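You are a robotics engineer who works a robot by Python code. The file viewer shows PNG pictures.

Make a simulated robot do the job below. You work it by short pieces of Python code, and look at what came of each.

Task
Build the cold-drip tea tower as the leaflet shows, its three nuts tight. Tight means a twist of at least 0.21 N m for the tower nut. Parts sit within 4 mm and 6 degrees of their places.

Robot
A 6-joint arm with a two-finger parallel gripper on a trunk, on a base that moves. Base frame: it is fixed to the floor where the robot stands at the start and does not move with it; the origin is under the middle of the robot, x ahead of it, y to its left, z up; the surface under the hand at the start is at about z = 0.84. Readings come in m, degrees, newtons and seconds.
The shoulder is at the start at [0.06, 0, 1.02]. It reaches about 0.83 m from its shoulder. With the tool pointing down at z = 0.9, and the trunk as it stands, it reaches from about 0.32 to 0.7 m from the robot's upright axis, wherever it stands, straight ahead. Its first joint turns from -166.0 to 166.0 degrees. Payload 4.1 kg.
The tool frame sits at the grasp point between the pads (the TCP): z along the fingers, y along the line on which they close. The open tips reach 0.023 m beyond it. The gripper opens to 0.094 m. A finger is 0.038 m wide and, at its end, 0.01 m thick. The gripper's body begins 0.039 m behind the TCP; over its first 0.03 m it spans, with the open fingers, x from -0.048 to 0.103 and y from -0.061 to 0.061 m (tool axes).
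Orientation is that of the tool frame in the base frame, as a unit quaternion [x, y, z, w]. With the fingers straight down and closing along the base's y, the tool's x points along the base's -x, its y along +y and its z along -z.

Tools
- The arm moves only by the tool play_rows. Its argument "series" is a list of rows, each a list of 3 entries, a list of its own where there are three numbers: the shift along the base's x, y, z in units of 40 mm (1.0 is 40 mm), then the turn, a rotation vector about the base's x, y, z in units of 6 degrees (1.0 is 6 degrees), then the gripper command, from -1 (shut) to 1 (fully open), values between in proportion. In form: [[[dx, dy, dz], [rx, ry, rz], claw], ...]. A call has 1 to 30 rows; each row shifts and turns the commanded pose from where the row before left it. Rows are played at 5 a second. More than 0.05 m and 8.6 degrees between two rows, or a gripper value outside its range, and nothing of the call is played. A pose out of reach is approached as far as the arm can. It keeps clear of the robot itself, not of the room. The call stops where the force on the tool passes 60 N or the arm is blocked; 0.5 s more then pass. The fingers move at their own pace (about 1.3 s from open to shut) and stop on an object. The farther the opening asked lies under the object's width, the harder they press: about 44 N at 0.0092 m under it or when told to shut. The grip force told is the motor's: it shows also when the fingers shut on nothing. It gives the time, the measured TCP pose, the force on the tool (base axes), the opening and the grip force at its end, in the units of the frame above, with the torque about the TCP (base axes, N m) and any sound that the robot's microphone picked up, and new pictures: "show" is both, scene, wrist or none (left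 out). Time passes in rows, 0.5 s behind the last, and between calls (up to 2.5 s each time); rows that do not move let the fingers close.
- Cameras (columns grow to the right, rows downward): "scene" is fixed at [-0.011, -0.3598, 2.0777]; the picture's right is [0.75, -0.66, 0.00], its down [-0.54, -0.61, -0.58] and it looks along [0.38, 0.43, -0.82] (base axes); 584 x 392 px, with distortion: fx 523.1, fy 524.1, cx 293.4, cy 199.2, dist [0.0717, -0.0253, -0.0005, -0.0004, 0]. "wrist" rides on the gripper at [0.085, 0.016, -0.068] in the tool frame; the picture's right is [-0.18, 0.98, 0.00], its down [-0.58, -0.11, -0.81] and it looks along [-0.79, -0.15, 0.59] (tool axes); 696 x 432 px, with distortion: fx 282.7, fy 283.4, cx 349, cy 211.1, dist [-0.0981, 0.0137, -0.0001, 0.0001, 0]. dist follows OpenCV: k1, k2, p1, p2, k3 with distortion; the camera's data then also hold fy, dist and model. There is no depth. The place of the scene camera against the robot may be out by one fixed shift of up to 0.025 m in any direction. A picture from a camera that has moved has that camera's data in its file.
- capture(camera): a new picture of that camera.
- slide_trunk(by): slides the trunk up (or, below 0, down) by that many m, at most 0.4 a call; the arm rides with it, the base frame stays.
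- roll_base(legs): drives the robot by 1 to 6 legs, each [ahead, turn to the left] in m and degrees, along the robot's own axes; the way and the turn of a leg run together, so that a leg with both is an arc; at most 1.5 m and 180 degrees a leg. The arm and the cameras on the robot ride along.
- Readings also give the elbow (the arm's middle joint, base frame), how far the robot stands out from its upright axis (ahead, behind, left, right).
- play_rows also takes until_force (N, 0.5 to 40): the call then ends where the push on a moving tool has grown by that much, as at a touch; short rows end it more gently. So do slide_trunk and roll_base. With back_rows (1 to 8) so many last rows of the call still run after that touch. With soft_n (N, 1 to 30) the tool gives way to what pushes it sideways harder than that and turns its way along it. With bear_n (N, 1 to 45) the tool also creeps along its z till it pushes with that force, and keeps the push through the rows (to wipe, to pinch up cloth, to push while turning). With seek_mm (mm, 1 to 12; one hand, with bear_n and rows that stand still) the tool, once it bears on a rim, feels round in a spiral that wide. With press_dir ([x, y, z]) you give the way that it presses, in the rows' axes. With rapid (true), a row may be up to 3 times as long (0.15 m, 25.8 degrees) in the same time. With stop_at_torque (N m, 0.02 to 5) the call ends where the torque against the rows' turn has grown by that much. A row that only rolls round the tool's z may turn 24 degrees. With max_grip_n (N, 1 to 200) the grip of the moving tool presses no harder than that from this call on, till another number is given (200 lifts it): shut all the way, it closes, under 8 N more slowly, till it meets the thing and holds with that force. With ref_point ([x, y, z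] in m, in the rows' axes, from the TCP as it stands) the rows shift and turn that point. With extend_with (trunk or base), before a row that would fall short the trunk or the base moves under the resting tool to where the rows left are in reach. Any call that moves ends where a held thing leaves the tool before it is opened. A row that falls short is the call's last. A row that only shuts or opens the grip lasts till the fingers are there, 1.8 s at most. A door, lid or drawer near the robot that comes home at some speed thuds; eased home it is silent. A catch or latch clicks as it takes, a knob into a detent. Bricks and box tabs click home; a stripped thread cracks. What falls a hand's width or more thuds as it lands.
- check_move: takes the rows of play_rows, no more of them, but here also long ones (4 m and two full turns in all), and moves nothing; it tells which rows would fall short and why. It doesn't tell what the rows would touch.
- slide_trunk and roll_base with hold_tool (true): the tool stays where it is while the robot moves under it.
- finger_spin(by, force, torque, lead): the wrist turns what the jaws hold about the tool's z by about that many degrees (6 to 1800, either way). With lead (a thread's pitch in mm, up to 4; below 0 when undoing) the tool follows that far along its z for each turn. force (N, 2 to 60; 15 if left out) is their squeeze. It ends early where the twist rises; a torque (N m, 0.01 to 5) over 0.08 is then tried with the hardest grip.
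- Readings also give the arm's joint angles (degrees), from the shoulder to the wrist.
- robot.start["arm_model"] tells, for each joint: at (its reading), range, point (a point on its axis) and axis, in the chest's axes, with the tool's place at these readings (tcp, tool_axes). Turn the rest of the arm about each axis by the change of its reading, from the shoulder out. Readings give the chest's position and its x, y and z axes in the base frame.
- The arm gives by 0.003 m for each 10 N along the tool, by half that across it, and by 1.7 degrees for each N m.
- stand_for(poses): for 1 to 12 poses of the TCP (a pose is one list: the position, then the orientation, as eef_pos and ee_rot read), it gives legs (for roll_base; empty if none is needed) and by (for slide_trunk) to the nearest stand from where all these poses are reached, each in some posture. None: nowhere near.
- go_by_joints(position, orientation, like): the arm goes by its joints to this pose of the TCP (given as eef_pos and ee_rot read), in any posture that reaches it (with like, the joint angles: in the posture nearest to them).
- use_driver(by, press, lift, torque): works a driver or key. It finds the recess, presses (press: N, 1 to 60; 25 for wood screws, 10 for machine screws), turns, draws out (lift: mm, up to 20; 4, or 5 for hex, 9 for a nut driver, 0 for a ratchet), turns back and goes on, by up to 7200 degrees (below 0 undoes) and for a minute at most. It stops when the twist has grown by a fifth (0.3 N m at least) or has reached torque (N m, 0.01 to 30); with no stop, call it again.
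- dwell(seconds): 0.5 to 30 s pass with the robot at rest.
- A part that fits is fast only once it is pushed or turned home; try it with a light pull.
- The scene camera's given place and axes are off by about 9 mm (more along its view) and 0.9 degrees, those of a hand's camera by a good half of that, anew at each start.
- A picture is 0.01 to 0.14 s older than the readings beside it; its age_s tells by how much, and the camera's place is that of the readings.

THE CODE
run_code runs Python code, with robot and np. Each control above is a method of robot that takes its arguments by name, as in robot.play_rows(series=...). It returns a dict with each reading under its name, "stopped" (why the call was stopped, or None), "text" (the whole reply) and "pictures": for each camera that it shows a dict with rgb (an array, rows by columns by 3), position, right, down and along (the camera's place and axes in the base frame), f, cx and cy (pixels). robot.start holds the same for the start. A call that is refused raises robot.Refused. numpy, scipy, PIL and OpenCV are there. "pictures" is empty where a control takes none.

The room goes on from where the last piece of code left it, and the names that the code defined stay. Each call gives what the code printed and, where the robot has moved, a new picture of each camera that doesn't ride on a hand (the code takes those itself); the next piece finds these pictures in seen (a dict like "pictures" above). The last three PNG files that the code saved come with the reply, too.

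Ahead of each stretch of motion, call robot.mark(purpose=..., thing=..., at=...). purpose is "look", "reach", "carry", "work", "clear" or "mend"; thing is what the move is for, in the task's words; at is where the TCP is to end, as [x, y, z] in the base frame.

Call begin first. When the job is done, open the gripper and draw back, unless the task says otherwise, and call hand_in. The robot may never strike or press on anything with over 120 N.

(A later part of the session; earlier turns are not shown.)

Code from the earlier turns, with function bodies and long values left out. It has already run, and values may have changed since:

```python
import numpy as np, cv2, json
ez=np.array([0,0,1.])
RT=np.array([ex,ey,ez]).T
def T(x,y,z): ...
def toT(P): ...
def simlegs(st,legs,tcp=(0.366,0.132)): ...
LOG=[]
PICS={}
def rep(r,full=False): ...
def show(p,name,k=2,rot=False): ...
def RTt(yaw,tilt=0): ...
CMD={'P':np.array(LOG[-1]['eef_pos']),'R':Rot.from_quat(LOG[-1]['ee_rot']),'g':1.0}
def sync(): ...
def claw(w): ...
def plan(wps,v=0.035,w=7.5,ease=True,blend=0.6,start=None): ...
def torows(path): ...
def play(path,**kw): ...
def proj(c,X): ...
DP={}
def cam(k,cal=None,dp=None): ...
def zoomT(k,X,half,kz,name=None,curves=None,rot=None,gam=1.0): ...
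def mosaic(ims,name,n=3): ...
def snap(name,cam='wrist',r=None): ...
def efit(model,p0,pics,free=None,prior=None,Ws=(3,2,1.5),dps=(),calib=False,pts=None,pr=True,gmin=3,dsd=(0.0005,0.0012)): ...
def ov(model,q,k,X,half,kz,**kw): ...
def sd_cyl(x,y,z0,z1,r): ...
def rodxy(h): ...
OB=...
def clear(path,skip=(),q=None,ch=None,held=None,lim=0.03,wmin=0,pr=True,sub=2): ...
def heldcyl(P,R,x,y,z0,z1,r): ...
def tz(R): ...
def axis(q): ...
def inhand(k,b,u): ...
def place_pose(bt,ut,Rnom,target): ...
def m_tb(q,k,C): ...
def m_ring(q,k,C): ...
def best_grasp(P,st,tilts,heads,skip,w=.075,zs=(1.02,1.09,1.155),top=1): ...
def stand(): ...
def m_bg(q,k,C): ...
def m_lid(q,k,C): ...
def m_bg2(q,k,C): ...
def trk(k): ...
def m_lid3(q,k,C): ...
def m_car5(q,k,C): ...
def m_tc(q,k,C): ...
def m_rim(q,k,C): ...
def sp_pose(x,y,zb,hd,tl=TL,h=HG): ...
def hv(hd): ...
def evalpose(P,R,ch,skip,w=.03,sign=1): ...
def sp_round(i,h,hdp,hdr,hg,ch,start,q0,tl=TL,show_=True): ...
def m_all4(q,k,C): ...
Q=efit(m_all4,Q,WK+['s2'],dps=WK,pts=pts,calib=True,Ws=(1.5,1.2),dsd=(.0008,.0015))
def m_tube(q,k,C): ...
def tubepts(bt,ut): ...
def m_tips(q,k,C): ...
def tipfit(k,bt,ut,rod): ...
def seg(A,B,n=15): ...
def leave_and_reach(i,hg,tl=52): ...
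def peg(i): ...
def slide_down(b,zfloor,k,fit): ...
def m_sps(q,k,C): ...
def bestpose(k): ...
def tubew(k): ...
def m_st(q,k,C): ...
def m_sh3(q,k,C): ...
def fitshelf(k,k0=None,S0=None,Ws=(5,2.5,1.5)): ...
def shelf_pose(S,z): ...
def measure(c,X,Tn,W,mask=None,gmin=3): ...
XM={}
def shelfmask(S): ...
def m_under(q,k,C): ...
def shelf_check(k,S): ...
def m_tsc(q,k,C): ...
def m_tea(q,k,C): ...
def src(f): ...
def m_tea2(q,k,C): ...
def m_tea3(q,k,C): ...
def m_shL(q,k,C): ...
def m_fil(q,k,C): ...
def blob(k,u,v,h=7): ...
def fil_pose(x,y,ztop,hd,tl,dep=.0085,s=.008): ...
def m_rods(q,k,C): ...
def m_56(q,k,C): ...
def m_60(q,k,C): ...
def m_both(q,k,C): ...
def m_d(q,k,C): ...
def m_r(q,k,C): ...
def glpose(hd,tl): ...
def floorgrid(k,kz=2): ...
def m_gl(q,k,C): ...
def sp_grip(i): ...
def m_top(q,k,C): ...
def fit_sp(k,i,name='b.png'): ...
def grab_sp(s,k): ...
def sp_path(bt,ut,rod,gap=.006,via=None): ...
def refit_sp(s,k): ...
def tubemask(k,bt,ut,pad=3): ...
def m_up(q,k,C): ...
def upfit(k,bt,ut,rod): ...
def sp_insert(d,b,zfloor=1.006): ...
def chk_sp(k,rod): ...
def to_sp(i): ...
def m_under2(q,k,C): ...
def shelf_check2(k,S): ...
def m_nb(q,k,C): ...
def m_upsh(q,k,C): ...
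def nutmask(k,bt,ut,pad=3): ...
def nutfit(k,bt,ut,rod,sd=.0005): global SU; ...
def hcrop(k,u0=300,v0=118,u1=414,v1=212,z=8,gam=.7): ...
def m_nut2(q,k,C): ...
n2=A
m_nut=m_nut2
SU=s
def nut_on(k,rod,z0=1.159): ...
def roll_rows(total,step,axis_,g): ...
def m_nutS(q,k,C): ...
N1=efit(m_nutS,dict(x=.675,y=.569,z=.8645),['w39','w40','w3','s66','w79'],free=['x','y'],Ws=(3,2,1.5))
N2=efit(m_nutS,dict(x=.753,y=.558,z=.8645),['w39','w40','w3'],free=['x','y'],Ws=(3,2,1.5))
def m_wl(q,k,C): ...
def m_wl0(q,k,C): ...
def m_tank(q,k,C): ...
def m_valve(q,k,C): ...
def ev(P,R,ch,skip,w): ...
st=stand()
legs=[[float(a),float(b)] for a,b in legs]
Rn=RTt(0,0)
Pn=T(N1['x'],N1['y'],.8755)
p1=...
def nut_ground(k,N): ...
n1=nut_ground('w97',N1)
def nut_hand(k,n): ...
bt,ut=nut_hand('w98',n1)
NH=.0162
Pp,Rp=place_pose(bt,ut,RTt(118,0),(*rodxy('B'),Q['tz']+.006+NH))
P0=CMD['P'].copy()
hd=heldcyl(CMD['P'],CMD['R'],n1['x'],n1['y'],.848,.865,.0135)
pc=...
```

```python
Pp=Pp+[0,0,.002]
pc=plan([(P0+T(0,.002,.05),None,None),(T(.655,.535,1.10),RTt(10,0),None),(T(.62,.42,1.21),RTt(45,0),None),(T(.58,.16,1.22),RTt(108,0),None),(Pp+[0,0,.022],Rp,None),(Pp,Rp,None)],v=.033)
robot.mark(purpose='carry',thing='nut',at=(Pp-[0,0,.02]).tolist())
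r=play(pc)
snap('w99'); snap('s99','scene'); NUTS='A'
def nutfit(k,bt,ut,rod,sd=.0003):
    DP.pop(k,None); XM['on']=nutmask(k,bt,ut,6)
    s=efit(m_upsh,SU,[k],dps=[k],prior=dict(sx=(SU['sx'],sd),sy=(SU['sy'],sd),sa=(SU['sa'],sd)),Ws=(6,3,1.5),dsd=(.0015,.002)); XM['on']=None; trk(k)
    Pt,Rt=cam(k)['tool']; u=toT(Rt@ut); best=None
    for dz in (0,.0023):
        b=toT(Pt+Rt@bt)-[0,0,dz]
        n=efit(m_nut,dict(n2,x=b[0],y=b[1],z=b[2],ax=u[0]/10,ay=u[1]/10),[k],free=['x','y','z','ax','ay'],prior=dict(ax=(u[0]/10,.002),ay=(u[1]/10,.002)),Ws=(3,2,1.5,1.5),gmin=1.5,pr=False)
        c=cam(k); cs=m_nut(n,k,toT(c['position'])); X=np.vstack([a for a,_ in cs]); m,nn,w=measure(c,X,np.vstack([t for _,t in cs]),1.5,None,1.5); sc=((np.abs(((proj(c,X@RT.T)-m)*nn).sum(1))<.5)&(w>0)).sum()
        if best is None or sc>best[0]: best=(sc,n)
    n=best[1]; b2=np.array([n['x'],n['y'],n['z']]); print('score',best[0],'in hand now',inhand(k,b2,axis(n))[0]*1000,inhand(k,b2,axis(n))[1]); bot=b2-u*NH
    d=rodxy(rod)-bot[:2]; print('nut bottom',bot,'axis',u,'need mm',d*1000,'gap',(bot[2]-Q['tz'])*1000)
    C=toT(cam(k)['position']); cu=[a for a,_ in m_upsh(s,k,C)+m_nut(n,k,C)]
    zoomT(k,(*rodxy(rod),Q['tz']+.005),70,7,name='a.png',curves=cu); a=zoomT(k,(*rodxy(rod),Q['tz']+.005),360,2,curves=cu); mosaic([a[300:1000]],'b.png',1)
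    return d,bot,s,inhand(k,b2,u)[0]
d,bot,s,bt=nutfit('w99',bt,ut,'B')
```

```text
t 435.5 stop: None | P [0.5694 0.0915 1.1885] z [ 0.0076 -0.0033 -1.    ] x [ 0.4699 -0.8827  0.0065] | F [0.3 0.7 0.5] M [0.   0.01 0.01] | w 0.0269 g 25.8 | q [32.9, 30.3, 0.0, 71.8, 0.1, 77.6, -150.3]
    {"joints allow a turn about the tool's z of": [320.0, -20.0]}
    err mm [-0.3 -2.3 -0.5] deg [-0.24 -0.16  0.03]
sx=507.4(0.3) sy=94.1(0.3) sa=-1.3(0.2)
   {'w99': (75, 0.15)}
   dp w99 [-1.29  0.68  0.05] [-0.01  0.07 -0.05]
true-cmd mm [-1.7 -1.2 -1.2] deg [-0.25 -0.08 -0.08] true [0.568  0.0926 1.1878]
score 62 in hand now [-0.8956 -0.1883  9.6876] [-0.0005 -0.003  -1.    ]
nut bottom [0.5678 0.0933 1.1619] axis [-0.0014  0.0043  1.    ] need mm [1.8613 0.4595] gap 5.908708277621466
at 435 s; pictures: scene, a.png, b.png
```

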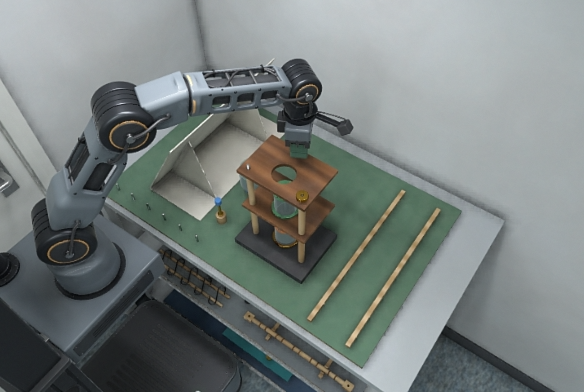

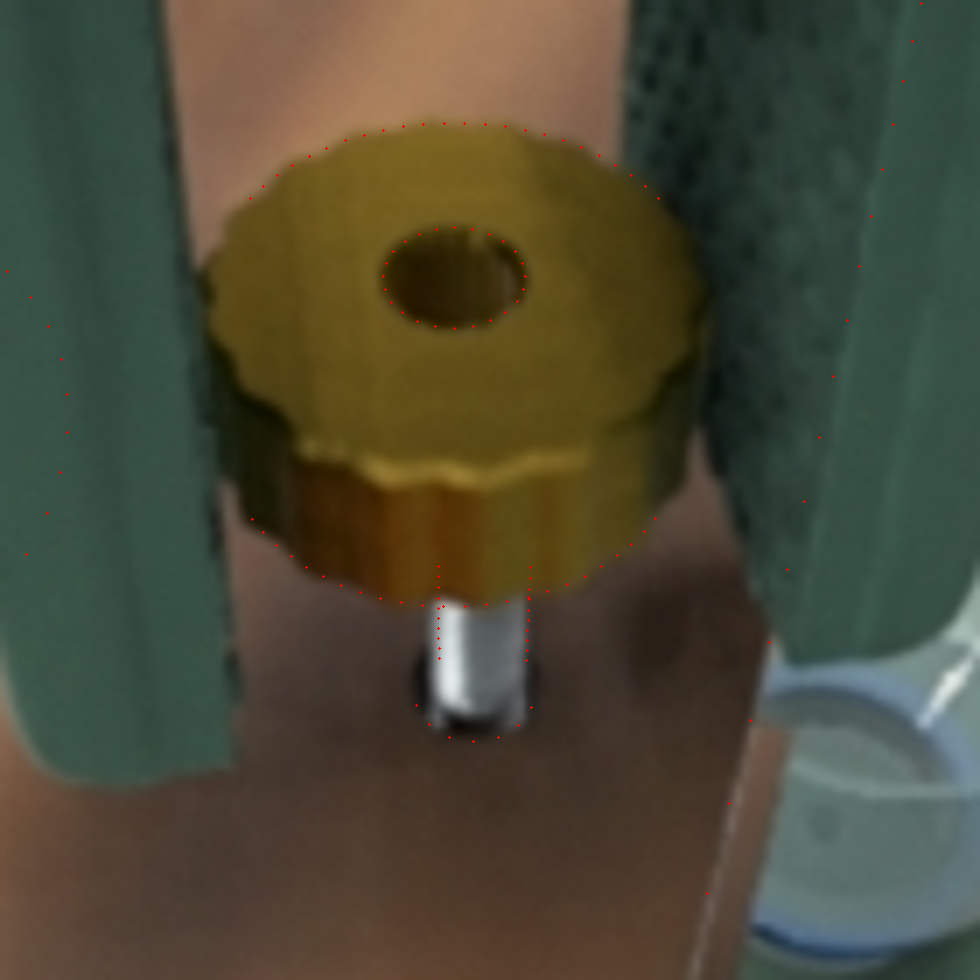

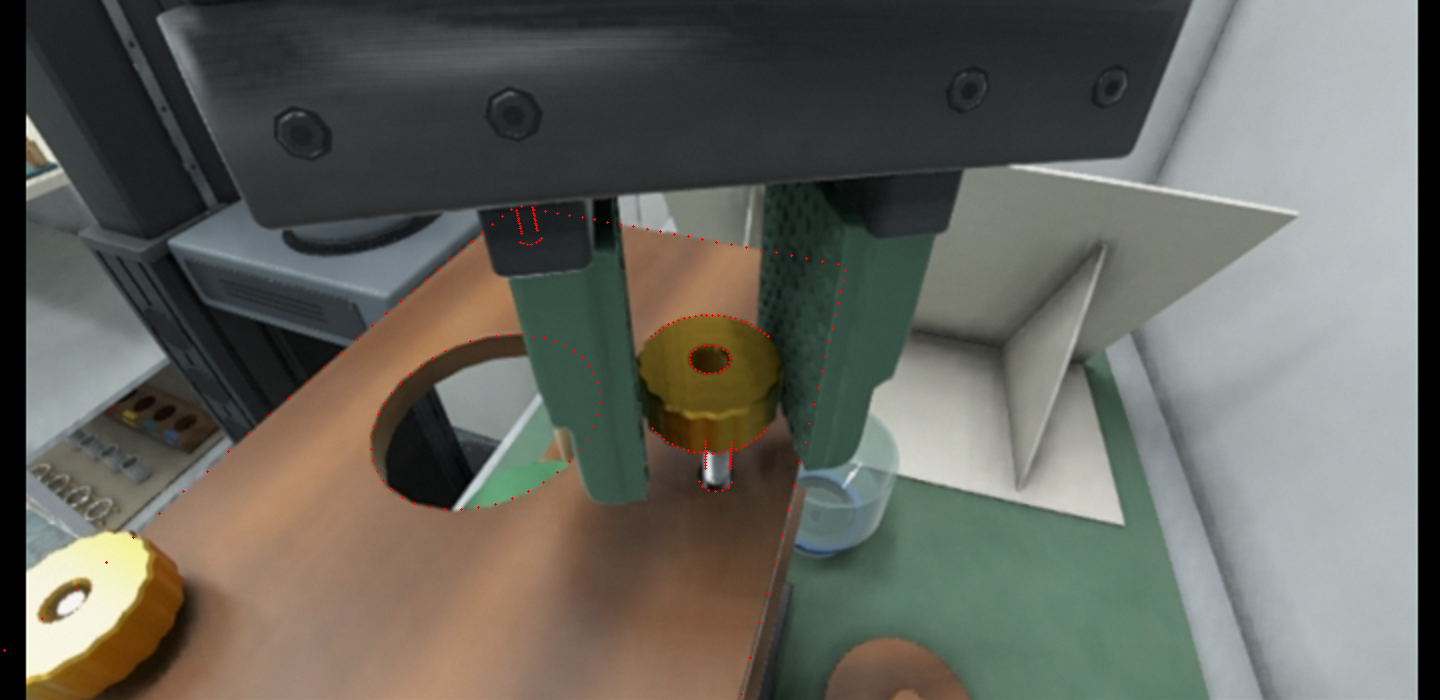

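```python
def nut_down(d,depth=.022):
    P0=CMD['P'].copy(); dd=T(d[0],d[1],0); R0=CMD['R']; n=int(np.ceil((depth-.002)/.0025))
    r=play([(P0+dd*.7+[0,0,-.0005],R0,-1.),(P0+dd+[0,0,-.002],R0,-1.)]+[(P0+dd+[0,0,-.002-(depth-.002)*i/n],R0,-1.) for i in range(1,n+1)],until_force=3.5)
    print('moved',toT(np.array(r['eef_pos'])-P0)); return r
robot.mark(purpose='work',thing='nut',at=T(*rodxy('B'),1.168).tolist())
r=nut_down((.0013,.0008))
snap('w100'); NUTS='AB'; d,bot,s,bt=nutfit('w100',np.array([0,0,.0088]),ut,'B')
```

```text
t 438.1 stop: stopped in row 10: the force on the tool changed by as much as was asked; the commanded pose now lies on the row's line, as far along as the tool got | P [0.5709 0.0942 1.1698] z [ 0.006  -0.0021 -1.    ] x [ 0.4683 -0.8835  0.0046] | F [ 0.   0.  -0.3] M [ 0.05  0.02 -0.01] | w 0.0269 g 26.0 | q [32.7, 30.9, 0.0, 74.1, 0.1, 74.7, -150.0]
    {"joints allow a turn about the tool's z of": [320.0, -20.0], 'stopped in row 10': "the force on the tool changed by as much as was asked; the commanded pose now lies on the row's line, as far along as the tool got"}
    err mm [0. 0. 0.] deg [0. 0. 0.]
moved [ 0.0012  0.0004 -0.0192]
sx=507.4(0.3) sy=94.2(0.3) sa=-1.7(0.2)
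   {'w100': (54, 0.15)}
   dp w100 [-1.56  0.01 -0.96] [-0.    0.04 -0.02]
true-cmd mm [-1.7  0.1 -1.2] deg [ 0.01 -0.   -0.06] true [0.5692 0.0943 1.1686]
score 55 in hand now [-0.3619 -0.0243  9.1324] [-0.0093  0.0072 -0.9999]
nut bottom [0.5691 0.0946 1.1433] axis [-0.0012  0.0029  1.    ] need mm [ 0.5382 -0.8109] gap -12.686807747921414
at 438 s; pictures: scene, a.png, b.png
```

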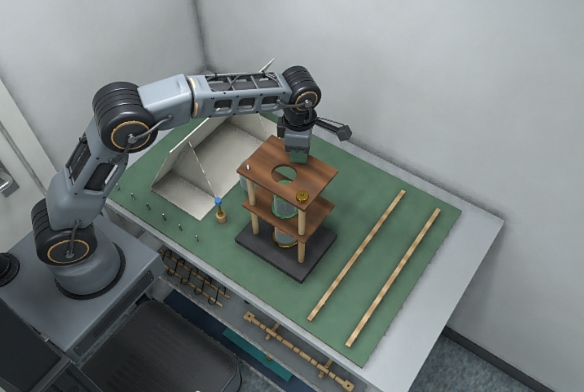

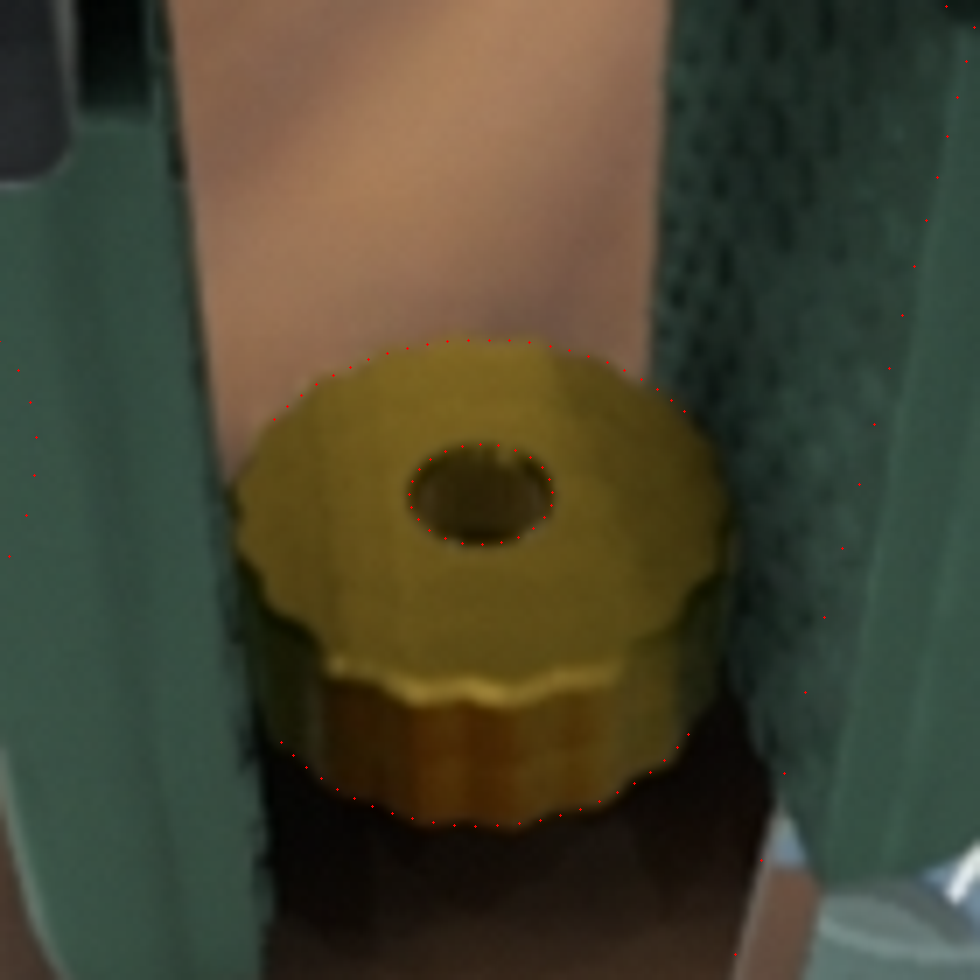

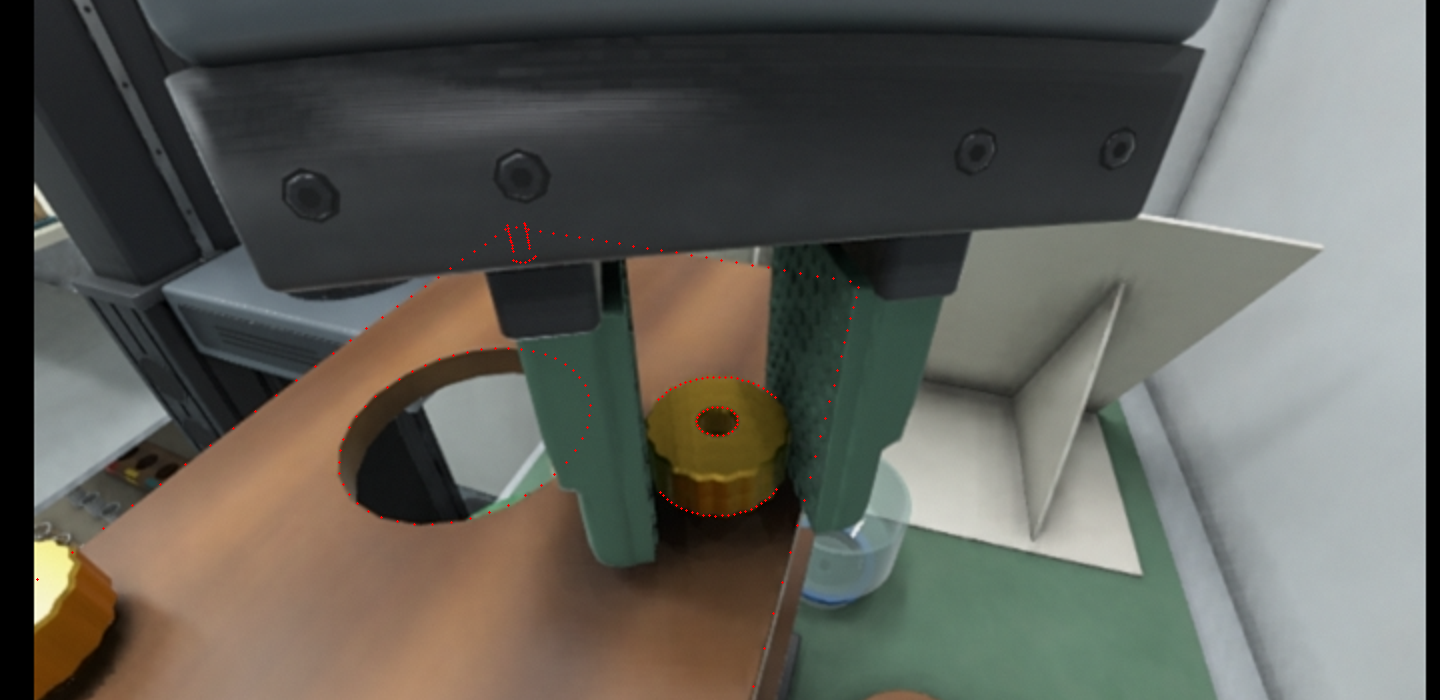

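```python
zc=tz(Rp)
def stroke(a,step=16,tq=.15,bear=3,grip=None):
    z0=LOG[-1]['eef_pos'][2]; q0=LOG[-1]['joint angles'][-1]; kw={} if grip is None else dict(max_grip_n=grip)
    if bear: kw['bear_n']=bear
    r=rep(robot.play_rows(series=roll_rows(a,step,zc,-1.),stop_at_torque=tq,**kw)); sync(); CMD['g']=-1.
    print('   turned',round(r['joint angles'][-1]-q0,1),'dz mm',round((r['eef_pos'][2]-z0)*1000,1)); return r
def rewind(q6=-152,dz=0.,grip=18):
    g=claw(.036); a=q6-LOG[-1]['joint angles'][-1]
    rows=[[[0,0,0],[0,0,0],g]]+([[[0,0,dz/.04],(-zc*5/6).tolist(),g]] if dz else [])+roll_rows(a+(5 if dz else 0),23.5,zc,g)+[[[0,0,0],[0,0,0],-1.]]
    r=rep(robot.play_rows(series=rows,max_grip_n=grip)); sync(); CMD['g']=-1.; return r
r=stroke(305)
snap('w101'); n=nut_on('w101','B',1.159)
```

```text
t 442.7 stop: None | P [0.5696 0.0938 1.1681] z [ 0.0098 -0.0018 -1.    ] x [ 0.9923 -0.1238  0.01  ] | F [0.8 0.1 2.7] M [-0.13  0.03  0.05] | w 0.0268 g 26.0 | q [32.7, 30.9, 0.0, 74.3, 0.2, 74.4, 155.0]
    {"joints allow a turn about the tool's z of": [10.0, -320.0]}
   turned 305.0 dz mm -1.7
sx=507.3(0.3) sy=94.3(0.3) sa=-1.4(0.1)
   {'w101': (83, 0.14)}
   dp w101 [-1.17 -0.39 -0.01] [ 0.02  0.1  -0.04]
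true-cmd mm [-0.3  0.1 -0.5] deg [-0.01  0.11 -0.12] true [0.5693 0.0939 1.1676]
x=569.1(0.1) y=93.9(0.1) z=1158.7(0.1)
   {'w101': (64, 0.2)}
nut top 1.1586959255156388 nut minus tcp mm [-0.211   0.0094 -8.9453]
at 443 s; pictures: scene, a.png
```

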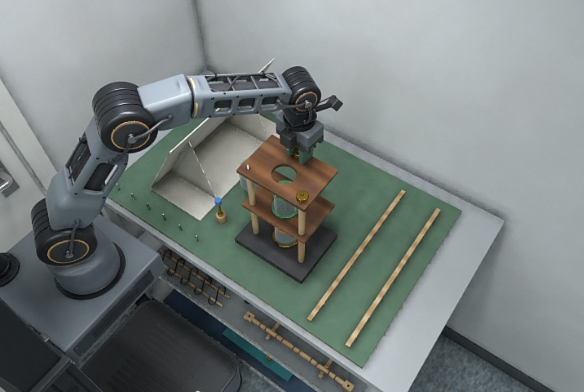

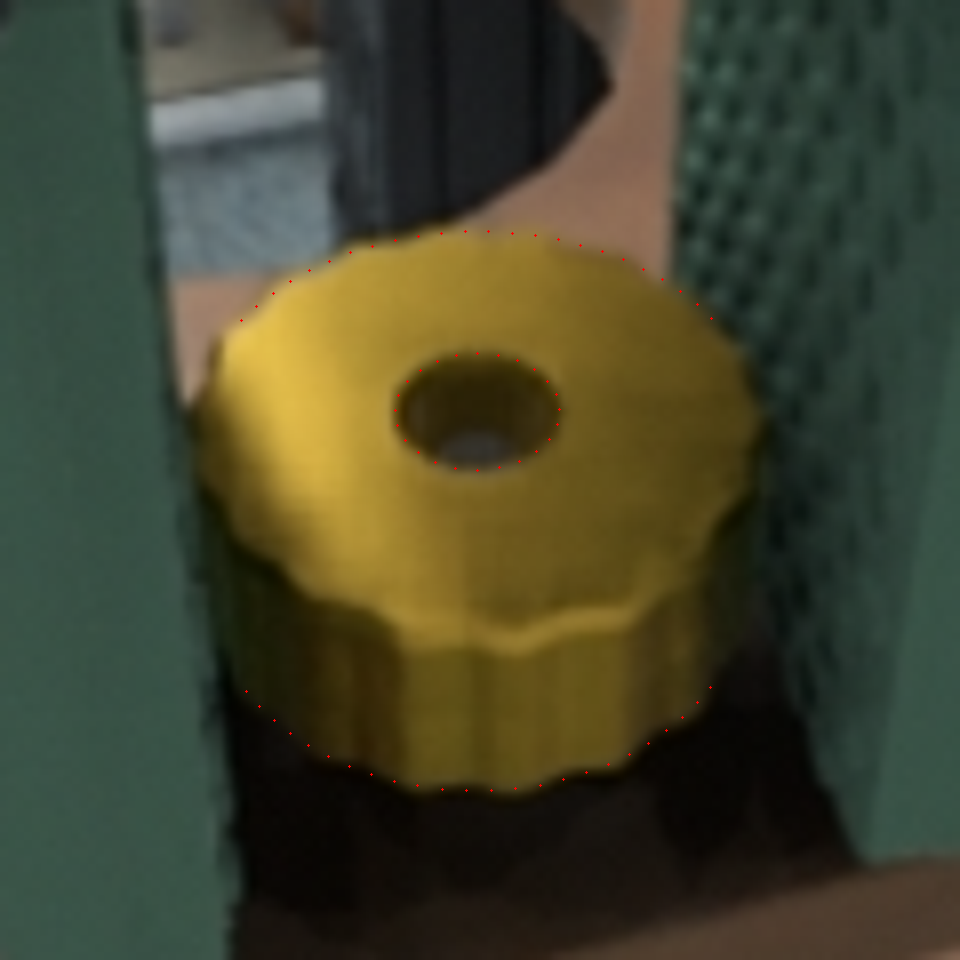

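```python
rewind(dz=.002,grip=20)
r=stroke(305)
snap('w102'); n=nut_on('w102','B',1.158)
```

```text
t 448.0 stop: None | P [0.569  0.093  1.1683] z [ 0.0048  0.0064 -1.    ] x [ 0.4989 -0.8667 -0.0032] | F [0.1 0.8 0.6] M [ 0.01 -0.   -0.01] | w 0.0266 g 17.3 | q [32.8, 31.2, 0.0, 73.5, 0.4, 75.2, -152.2]
    {"joints allow a turn about the tool's z of": [320.0, -20.0]}
t 452.6 stop: None | P [0.5692 0.0939 1.1674] z [ 0.0036 -0.0026 -1.    ] x [ 0.9958 -0.0919  0.0038] | F [-0.5  2.2  2.4] M [-0.05  0.01  0.03] | w 0.0253 g 17.2 | q [32.7, 31.1, 0.0, 74.1, 0.0, 74.6, 153.1]
    {"joints allow a turn about the tool's z of": [20.0, -320.0]}
   turned 305.3 dz mm -0.9
sx=507.3(0.3) sy=94.3(0.3) sa=-1.5(0.1)
   {'w102': (80, 0.12)}
   dp w102 [-0.86 -0.5   0.17] [-0.    0.07 -0.03]
true-cmd mm [-0.  -0.1 -0. ] deg [ 0.02  0.04 -0.05] true [0.5691 0.0938 1.1674]
x=569.2(0.1) y=93.8(0.1) z=1158.0(0.2)
   {'w102': (62, 0.24)}
nut top 1.157962591160697 nut minus tcp mm [ 0.0721 -0.0535 -9.404 ]
at 453 s; pictures: scene, a.png
```

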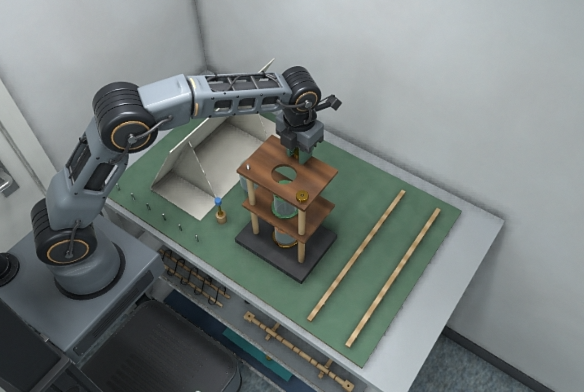

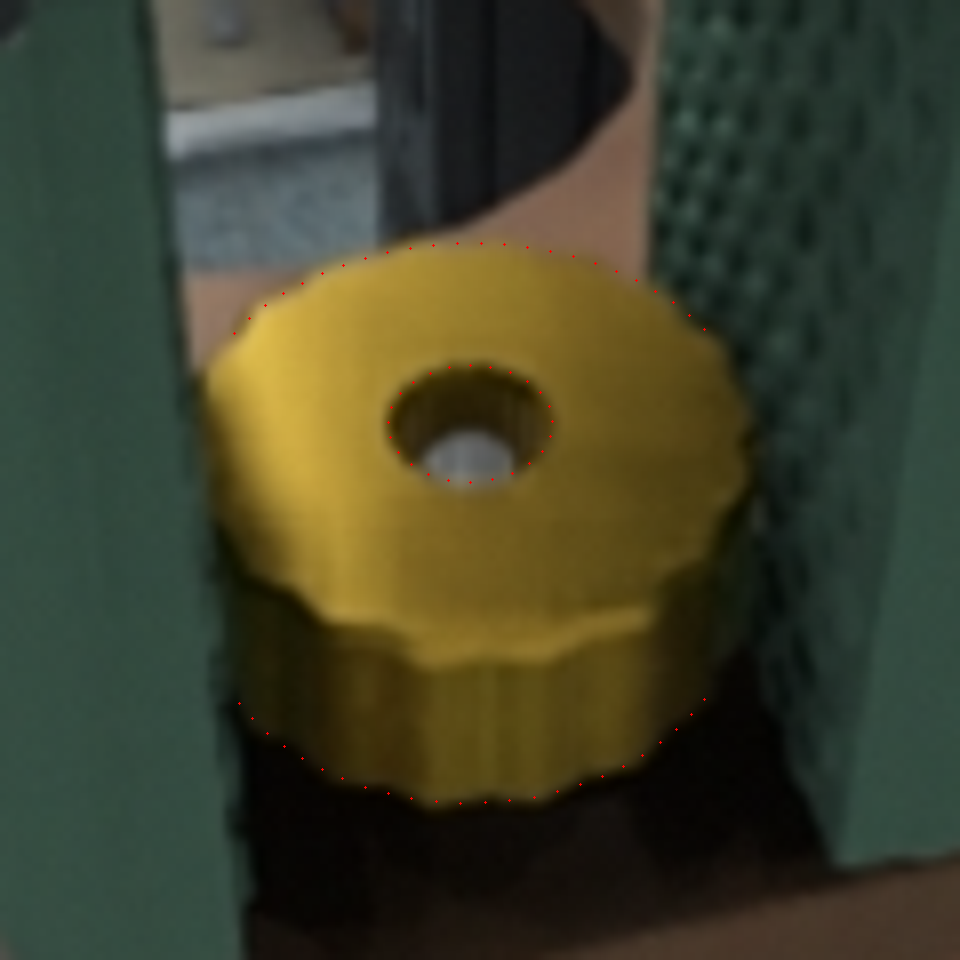

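```python
rewind(dz=.002,grip=20)
r=stroke(305,step=12,tq=.12)
snap('w103'); n=nut_on('w103','B',1.157)
```

```text
t 457.9 stop: None | P [0.5701 0.093  1.1668] z [ 0.004  0.002 -1.   ] x [ 0.5005 -0.8657  0.0003] | F [ 1.1  0.2 -0.6] M [-0.01 -0.01  0.  ] | w 0.0265 g 16.7 | q [32.8, 31.3, 0.0, 73.6, 0.3, 75.0, -152.4]
    {"joints allow a turn about the tool's z of": [320.0, -20.0]}
t 463.7 stop: None | P [0.57   0.0942 1.1666] z [ 0.0033 -0.0046 -1.    ] x [ 0.9963 -0.0858  0.0037] | F [3.1 0.9 2.5] M [-0.05  0.01  0.  ] | w 0.026 g 20.8 | q [32.6, 31.1, 0.0, 74.2, 0.0, 74.5, 152.9]
    {"joints allow a turn about the tool's z of": [20.0, -320.0]}
   turned 305.3 dz mm -0.2
sx=507.3(0.3) sy=94.2(0.3) sa=-1.2(0.1)
   {'w103': (76, 0.11)}
   dp w103 [-0.96 -0.01 -0.02] [ 0.    0.05 -0.05]
true-cmd mm [ 0.1 -0.2 -0. ] deg [-0.02  0.01 -0.06] true [0.57   0.094  1.1666]
x=569.2(0.1) y=94.0(0.0) z=1157.1(0.2)
   {'w103': (62, 0.29)}
nut top 1.1570674566597199 nut minus tcp mm [-0.8521  0.0092 -9.5256]
at 464 s; pictures: scene, a.png
```

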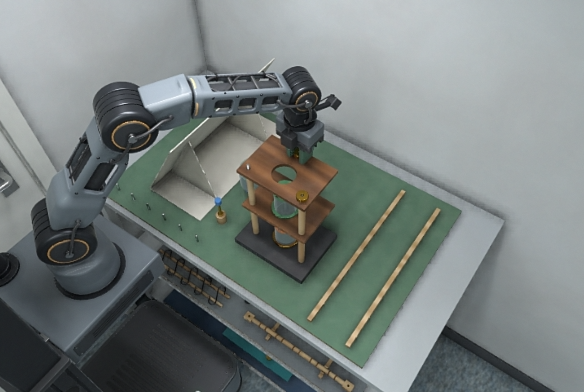

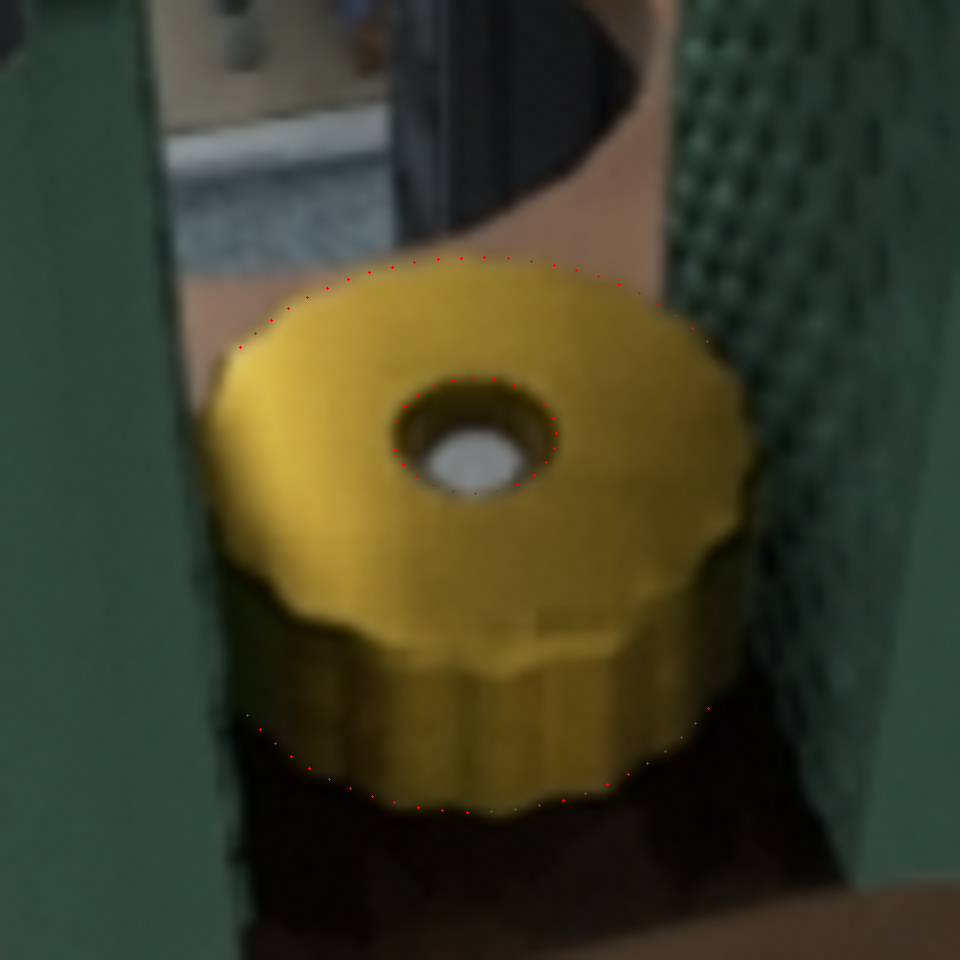

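```python
rewind(dz=.002,grip=20)
r=stroke(285,step=10,tq=.12)
```

```text
t 468.9 stop: None | P [0.5701 0.0927 1.167 ] z [ 0.0068  0.0024 -1.    ] x [ 0.4989 -0.8667  0.0013] | F [0.3 0.  0. ] M [ 0.   -0.07  0.01] | w 0.0275 g 16.6 | q [32.8, 31.2, 0.0, 74.0, 0.4, 74.7, -152.4]
    {"joints allow a turn about the tool's z of": [320.0, -20.0]}
t 473.7 stop: stopped in row 20: the torque grew by the amount asked; the commanded pose is now the measured one | P [0.5694 0.0942 1.1661] z [ 0.0028  0.0005 -1.    ] x [-0.5288  0.8487 -0.0011] | F [ 1.1 -0.8  0.6] M [-0.03 -0.   -0.09] | w 0.0268 g 20.8 | q [32.6, 31.1, 0.0, 74.2, 0.0, 74.6, 25.9]
    {"joints allow a turn about the tool's z of": [140.0, -190.0], 'stopped in row 20': 'the torque grew by the amount asked; the commanded pose is now the measured one'}
   turned 178.3 dz mm -0.9
at 474 s; pictures: scene
```

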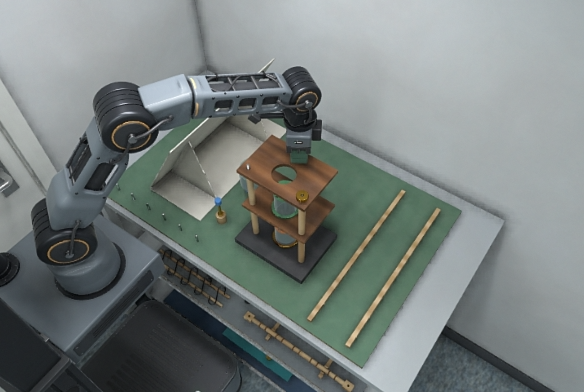

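```python
def tighten():
    q0=LOG[-1]['joint angles'][-1]
    r=rep(robot.play_rows(series=[[[0,0,0],[0,0,0],-1.]]*2+[[[0,0,0],(zc*2/6).tolist(),-1.]]*28,stop_at_torque=.36,max_grip_n=45)); sync(); print('   turned',round(r['joint angles'][-1]-q0,1)); return r
r=tighten()
```

```text
t 479.4 stop: stopped in row 13: the torque grew by the amount asked; the commanded pose is now the measured one | P [0.5696 0.0943 1.166 ] z [-0.     -0.0028 -1.    ] x [-0.2283  0.9736 -0.0028] | F [0.2 0.3 0. ] M [ 0.09 -0.06 -0.04] | w 0.0266 g 42.5 | q [32.6, 31.1, 0.0, 74.1, -0.1, 74.7, 44.7]
    {"joints allow a turn about the tool's z of": [120.0, -210.0], 'stopped in row 13': 'the torque grew by the amount asked; the commanded pose is now the measured one'}
   turned 18.8
at 479 s; pictures: scene
```

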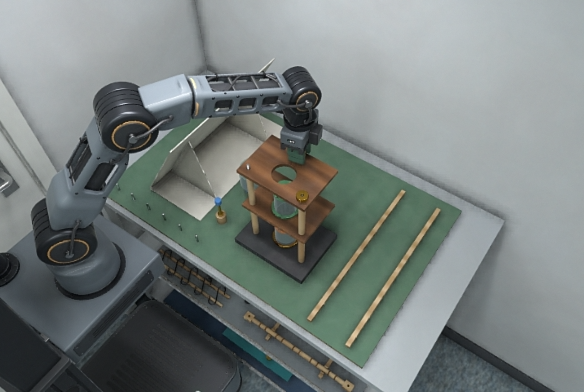

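```python
r=rep(robot.play_rows(series=[[[0,0,0],(zc*1/6).tolist(),-1.]]*3+[[[0,0,0],[0,0,0],-1.]]*2)); sync(); print(r['moment'])
snap('w104'); n=nut_on('w104','B',1.157)
```

```text
t 480.4 stop: None | P [0.5696 0.0943 1.166 ] z [-0.0028  0.0001 -1.    ] x [-0.1925  0.9813  0.0006] | F [ 0.3 -0.1 -0.8] M [-0.01 -0.26  0.35] | w 0.0266 g 42.8 | q [32.6, 31.2, 0.0, 74.1, -0.1, 74.7, 46.9]
    {'mean force': [-0.44, -0.5, 0.77], "joints allow a turn about the tool's z of": [120.0, -220.0]}
[0.05, -0.26, 0.35]
sx=507.2(0.3) sy=94.3(0.3) sa=-1.3(0.1)
   {'w104': (76, 0.22)}
   dp w104 [-0.29 -0.76 -0.39] [-0.01  0.   -0.04]
true-cmd mm [-0.5 -0.1  0.2] deg [-0.03 -0.01 -0.04] true [0.5691 0.0942 1.1662]
x=569.2(0.0) y=93.1(0.2) z=1156.2(0.2)
   {'w104': (65, 0.3)}
nut top 1.1561910903498351 nut minus tcp mm [ 0.1383 -1.0537 -9.9765]
at 480 s; pictures: scene, a.png
```

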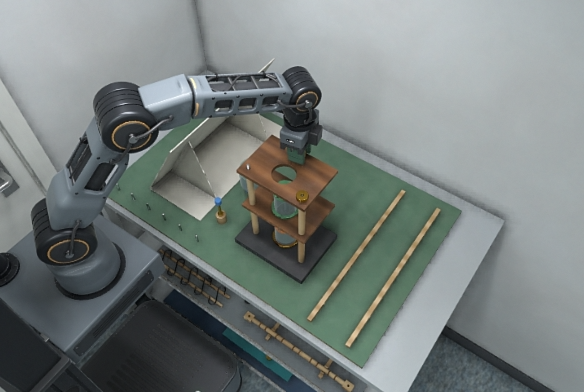

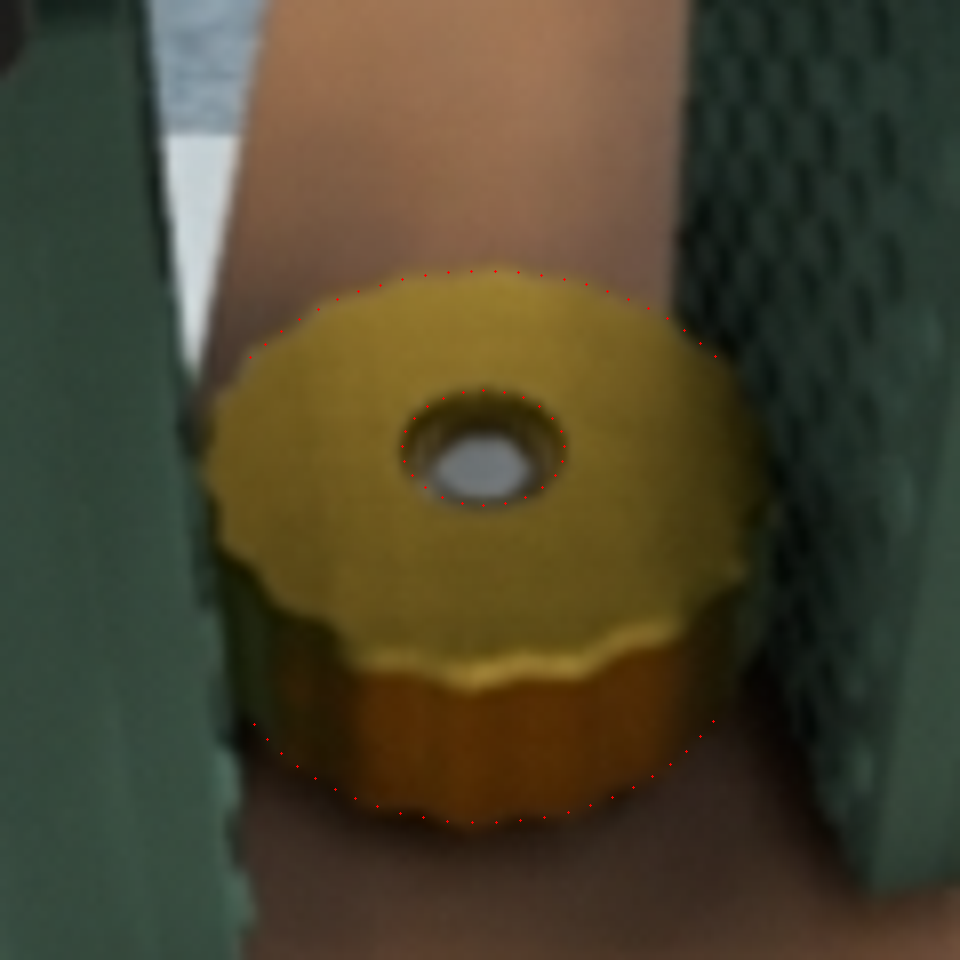

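```python
OB['nutB']=sd_cyl(*rodxy('B'),1.14,1.158,.0137)
N2=efit(m_nut,dict(n2,x=N2['x'],y=N2['y'],z=.865,ax=0,ay=0),['w97'],free=['x','y'],Ws=(4,2,1.5),gmin=2)
Rn=RTt(0,9); Pn=T(N2['x'],N2['y'],.8535)-.023*tz(Rn); g=claw(.038); P0=CMD['P'].copy()
p1=plan([(P0+[0,0,.045],None,None),(T(.61,.27,1.225),RTt(-45,2),None),(T(.665,.46,1.19),RTt(-10,6),None),(T(.73,.565,1.04),Rn,claw(.036)),(Pn+T(-.003,.002,.075),Rn,None),(Pn+T(-.002,.001,.035),Rn,None)],start=(P0,CMD['R'],g),v=.035)
qs,bb_=clear(p1+plan([(Pn,None,None)],start=p1[-1]),lim=.04)
assert min(v[0] for n,v in bb_.items() if n not in('nutB','n2','mat','shU','rodB','uB'))>.006
print(robot.check_move(series=torows(p1+plan([(Pn,None,None)],start=p1[-1]))[:30])['text'][:300],len(p1))
robot.mark(purpose='clear',thing='nut',at=(P0+[0,0,.045]).tolist())
r=play([(P0,CMD['R'],g)])
robot.mark(purpose='reach',thing='nut',at=Pn.tolist())
r=play(p1)
snap('w105'); snap('s105','scene'); trk('w105'); show(PICS['w105'],'a.png',2,True); n1=nut_ground('w105',N2)
```

```text
x=754.7(0.1) y=559.7(0.1)
   {'w97': (71, 0.17)}
n 26 maxerr 0.0 qmin [-18.  23.  40.  -3.  54.  19.] qmax [33. 78. 77. -0. 81. 47.] maxstep [4. 5. 4. 0. 4. 3.] end [-17.  78.  40.  -3.  54.  19.]
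   clear: mat 2@25 finger, n2 3@24 finger, nutB 6@0 finger, leaf 10@25 finger, rodB 16@0 finger, shU 19@0 finger, uB 31@0 finger
every row is in reach 23
t 481.2 stop: None | P [0.5695 0.0942 1.1659] z [-0.0014 -0.0014 -1.    ] x [-0.1844  0.9829 -0.0011] | F [ 0.8 -0.5 -0.2] M [-0.02  0.01 -0.04] | w 0.0377 g 0.1 | q [32.6, 31.2, 0.0, 74.1, -0.1, 74.7, 47.4]
    {'mean force': [-0.05, 0.0, 0.2], "joints allow a turn about the tool's z of": [120.0, -220.0]}
    err mm [-0.  -0.1 -0.1] deg [-0.08 -0.08 -0.48]
t 486.3 stop: None | P [0.7498 0.5611 0.9113] z [ 0.159   0.0025 -0.9873] x [-0.9872  0.0132 -0.1589] | F [0.9 0.8 0.6] M [-0.    0.03 -0.03] | w 0.0357 g 0.0 | q [-16.8, 73.3, 0.0, 43.3, -3.3, 54.7, 19.8]
    {"joints allow a turn about the tool's z of": [150.0, -190.0]}
    err mm [0.6 0.4 0.1] deg [ 0.26 -0.15 -0.73]
true-cmd mm [ 0.8  0.1 -0.4] deg [ 0.19 -0.18 -0.73] true [0.75   0.5608 0.9108]
x=753.9(0.2) y=559.5(0.0) z=865.2(0.2)
   {'w105': (69, 0.17)}
nut minus tcp [  3.9476  -1.3794 -45.6091]
at 486 s; pictures: scene, a.png, b.png
```

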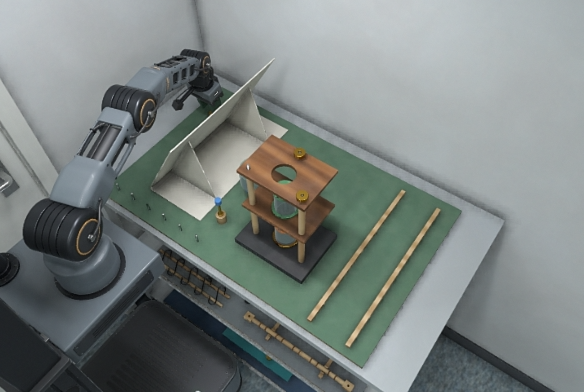

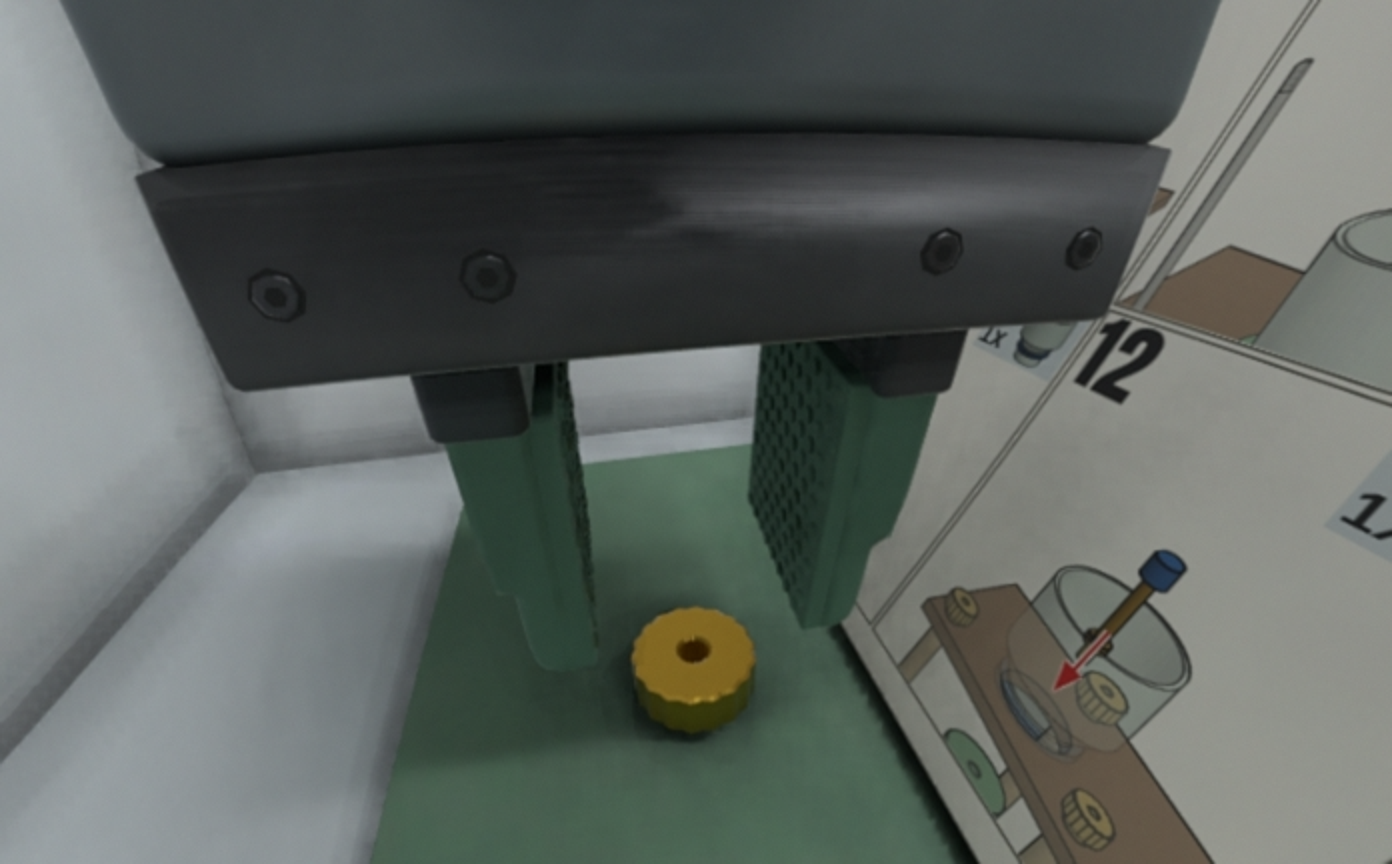

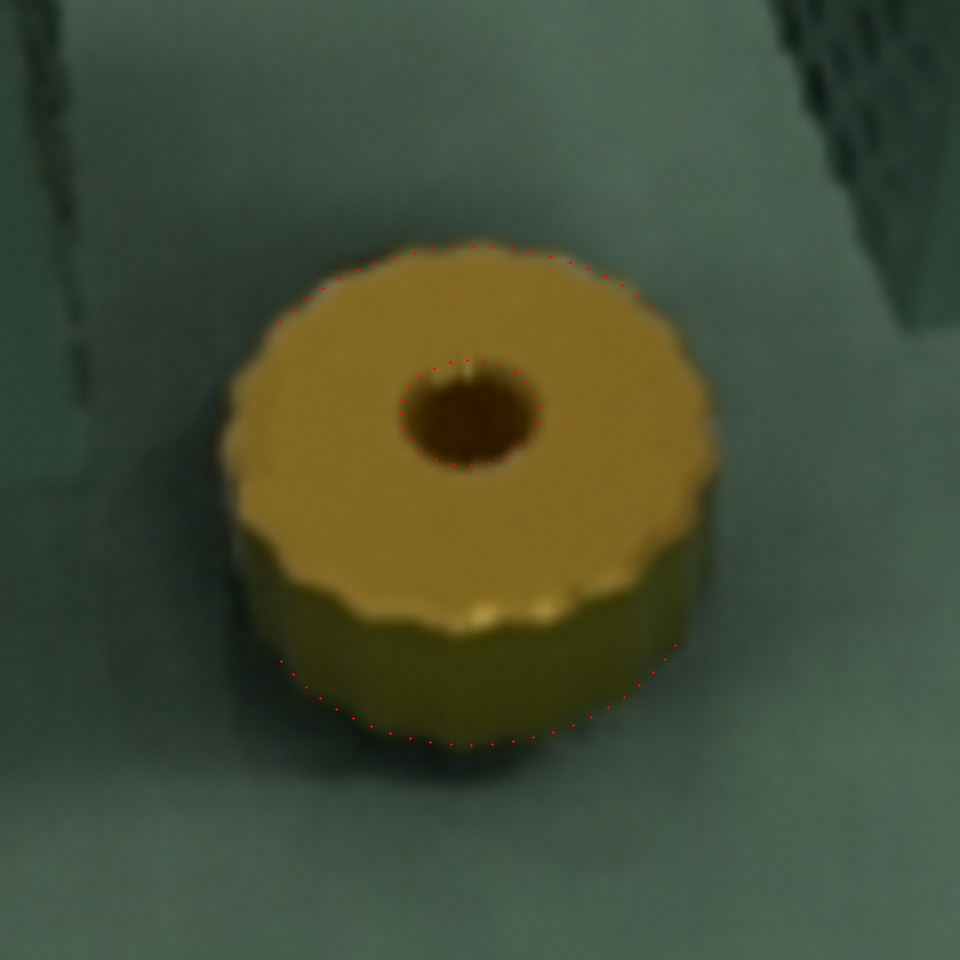

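```python
r=play(plan([(CMD['P']+T(.0015,-.001,-.033),None,None)],v=.014))
r=play([(CMD['P'],CMD['R'],-1.0)]*3,max_grip_n=30)
snap('w106'); trk('w106')
bt,ut=nut_hand('w106',n1); OB.pop('n2')
Pp,Rp=place_pose(bt,ut,RTt(118,9),(*rodxy('C'),Q['tz']+.008+NH)); P0=CMD['P'].copy()
hd=heldcyl(CMD['P'],CMD['R'],n1['x'],n1['y'],.848,.865,.0135)
pc=plan([(P0+T(-.003,.003,.05),None,None),(T(.70,.54,1.10),RTt(10,9),None),(T(.63,.43,1.21),RTt(45,9),None),(T(.505,.225,1.225),RTt(108,9),None),(Pp+[0,0,.022],Rp,None),(Pp,Rp,None)],v=.033)
qs,bb_=clear(pc,held=hd,lim=.05)
```

```text
t 487.5 stop: None | P [0.7525 0.5599 0.8783] z [ 0.159   0.0025 -0.9873] x [-0.9872  0.0132 -0.1589] | F [-0.2 -0.6  0.1] M [-0.01 -0.03 -0.01] | w 0.0357 g 0.1 | q [-16.6, 78.0, 0.0, 39.9, -3.3, 53.4, 19.7]
    {"joints allow a turn about the tool's z of": [150.0, -190.0]}
    err mm [1.9 0.2 0.1] deg [ 0.26 -0.15 -0.73]
t 489.2 stop: None | P [0.7527 0.5602 0.8784] z [ 0.1626  0.     -0.9867] x [-0.9866  0.013  -0.1626] | F [ 0.1 -0.6  0.4] M [-0.01 -0.03  0.03] | w 0.0268 g 26.0 | q [-16.6, 78.0, 0.0, 39.7, -3.3, 53.4, 19.7]
    {'mean force': [0.03, -0.26, 0.11], "joints allow a turn about the tool's z of": [150.0, -190.0]}
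    err mm [2.  0.5 0.2] deg [ 0.12 -0.36 -0.74]
true-cmd mm [1.3 0.8 0.5] deg [ 0.17 -0.3  -0.75] true [0.7519 0.5605 0.8787]
x=754.4(0.2) y=560.6(0.0) z=865.7(0.2) ax=-0.6(0.5) ay=0.2(0.6)
   {'w106': (66, 0.14)}
[-0.3604  0.1001 13.191 ] [-0.1616  0.003  -0.9868]
n 25 maxerr 0.0 qmin [ -17.   11.   42.   -3.   54. -152.] qmax [33. 75. 97.  9. 82. 19.] maxstep [ 4.  6.  5.  1.  2. 11.] end [  33.   12.   97.    5.   79. -152.]
   clear: rodC 11@24 held, mat 16@0 held, shU 22@24 held, leaf 29@0 held, uC 32@24 held
at 489 s; pictures: scene, b.png
```

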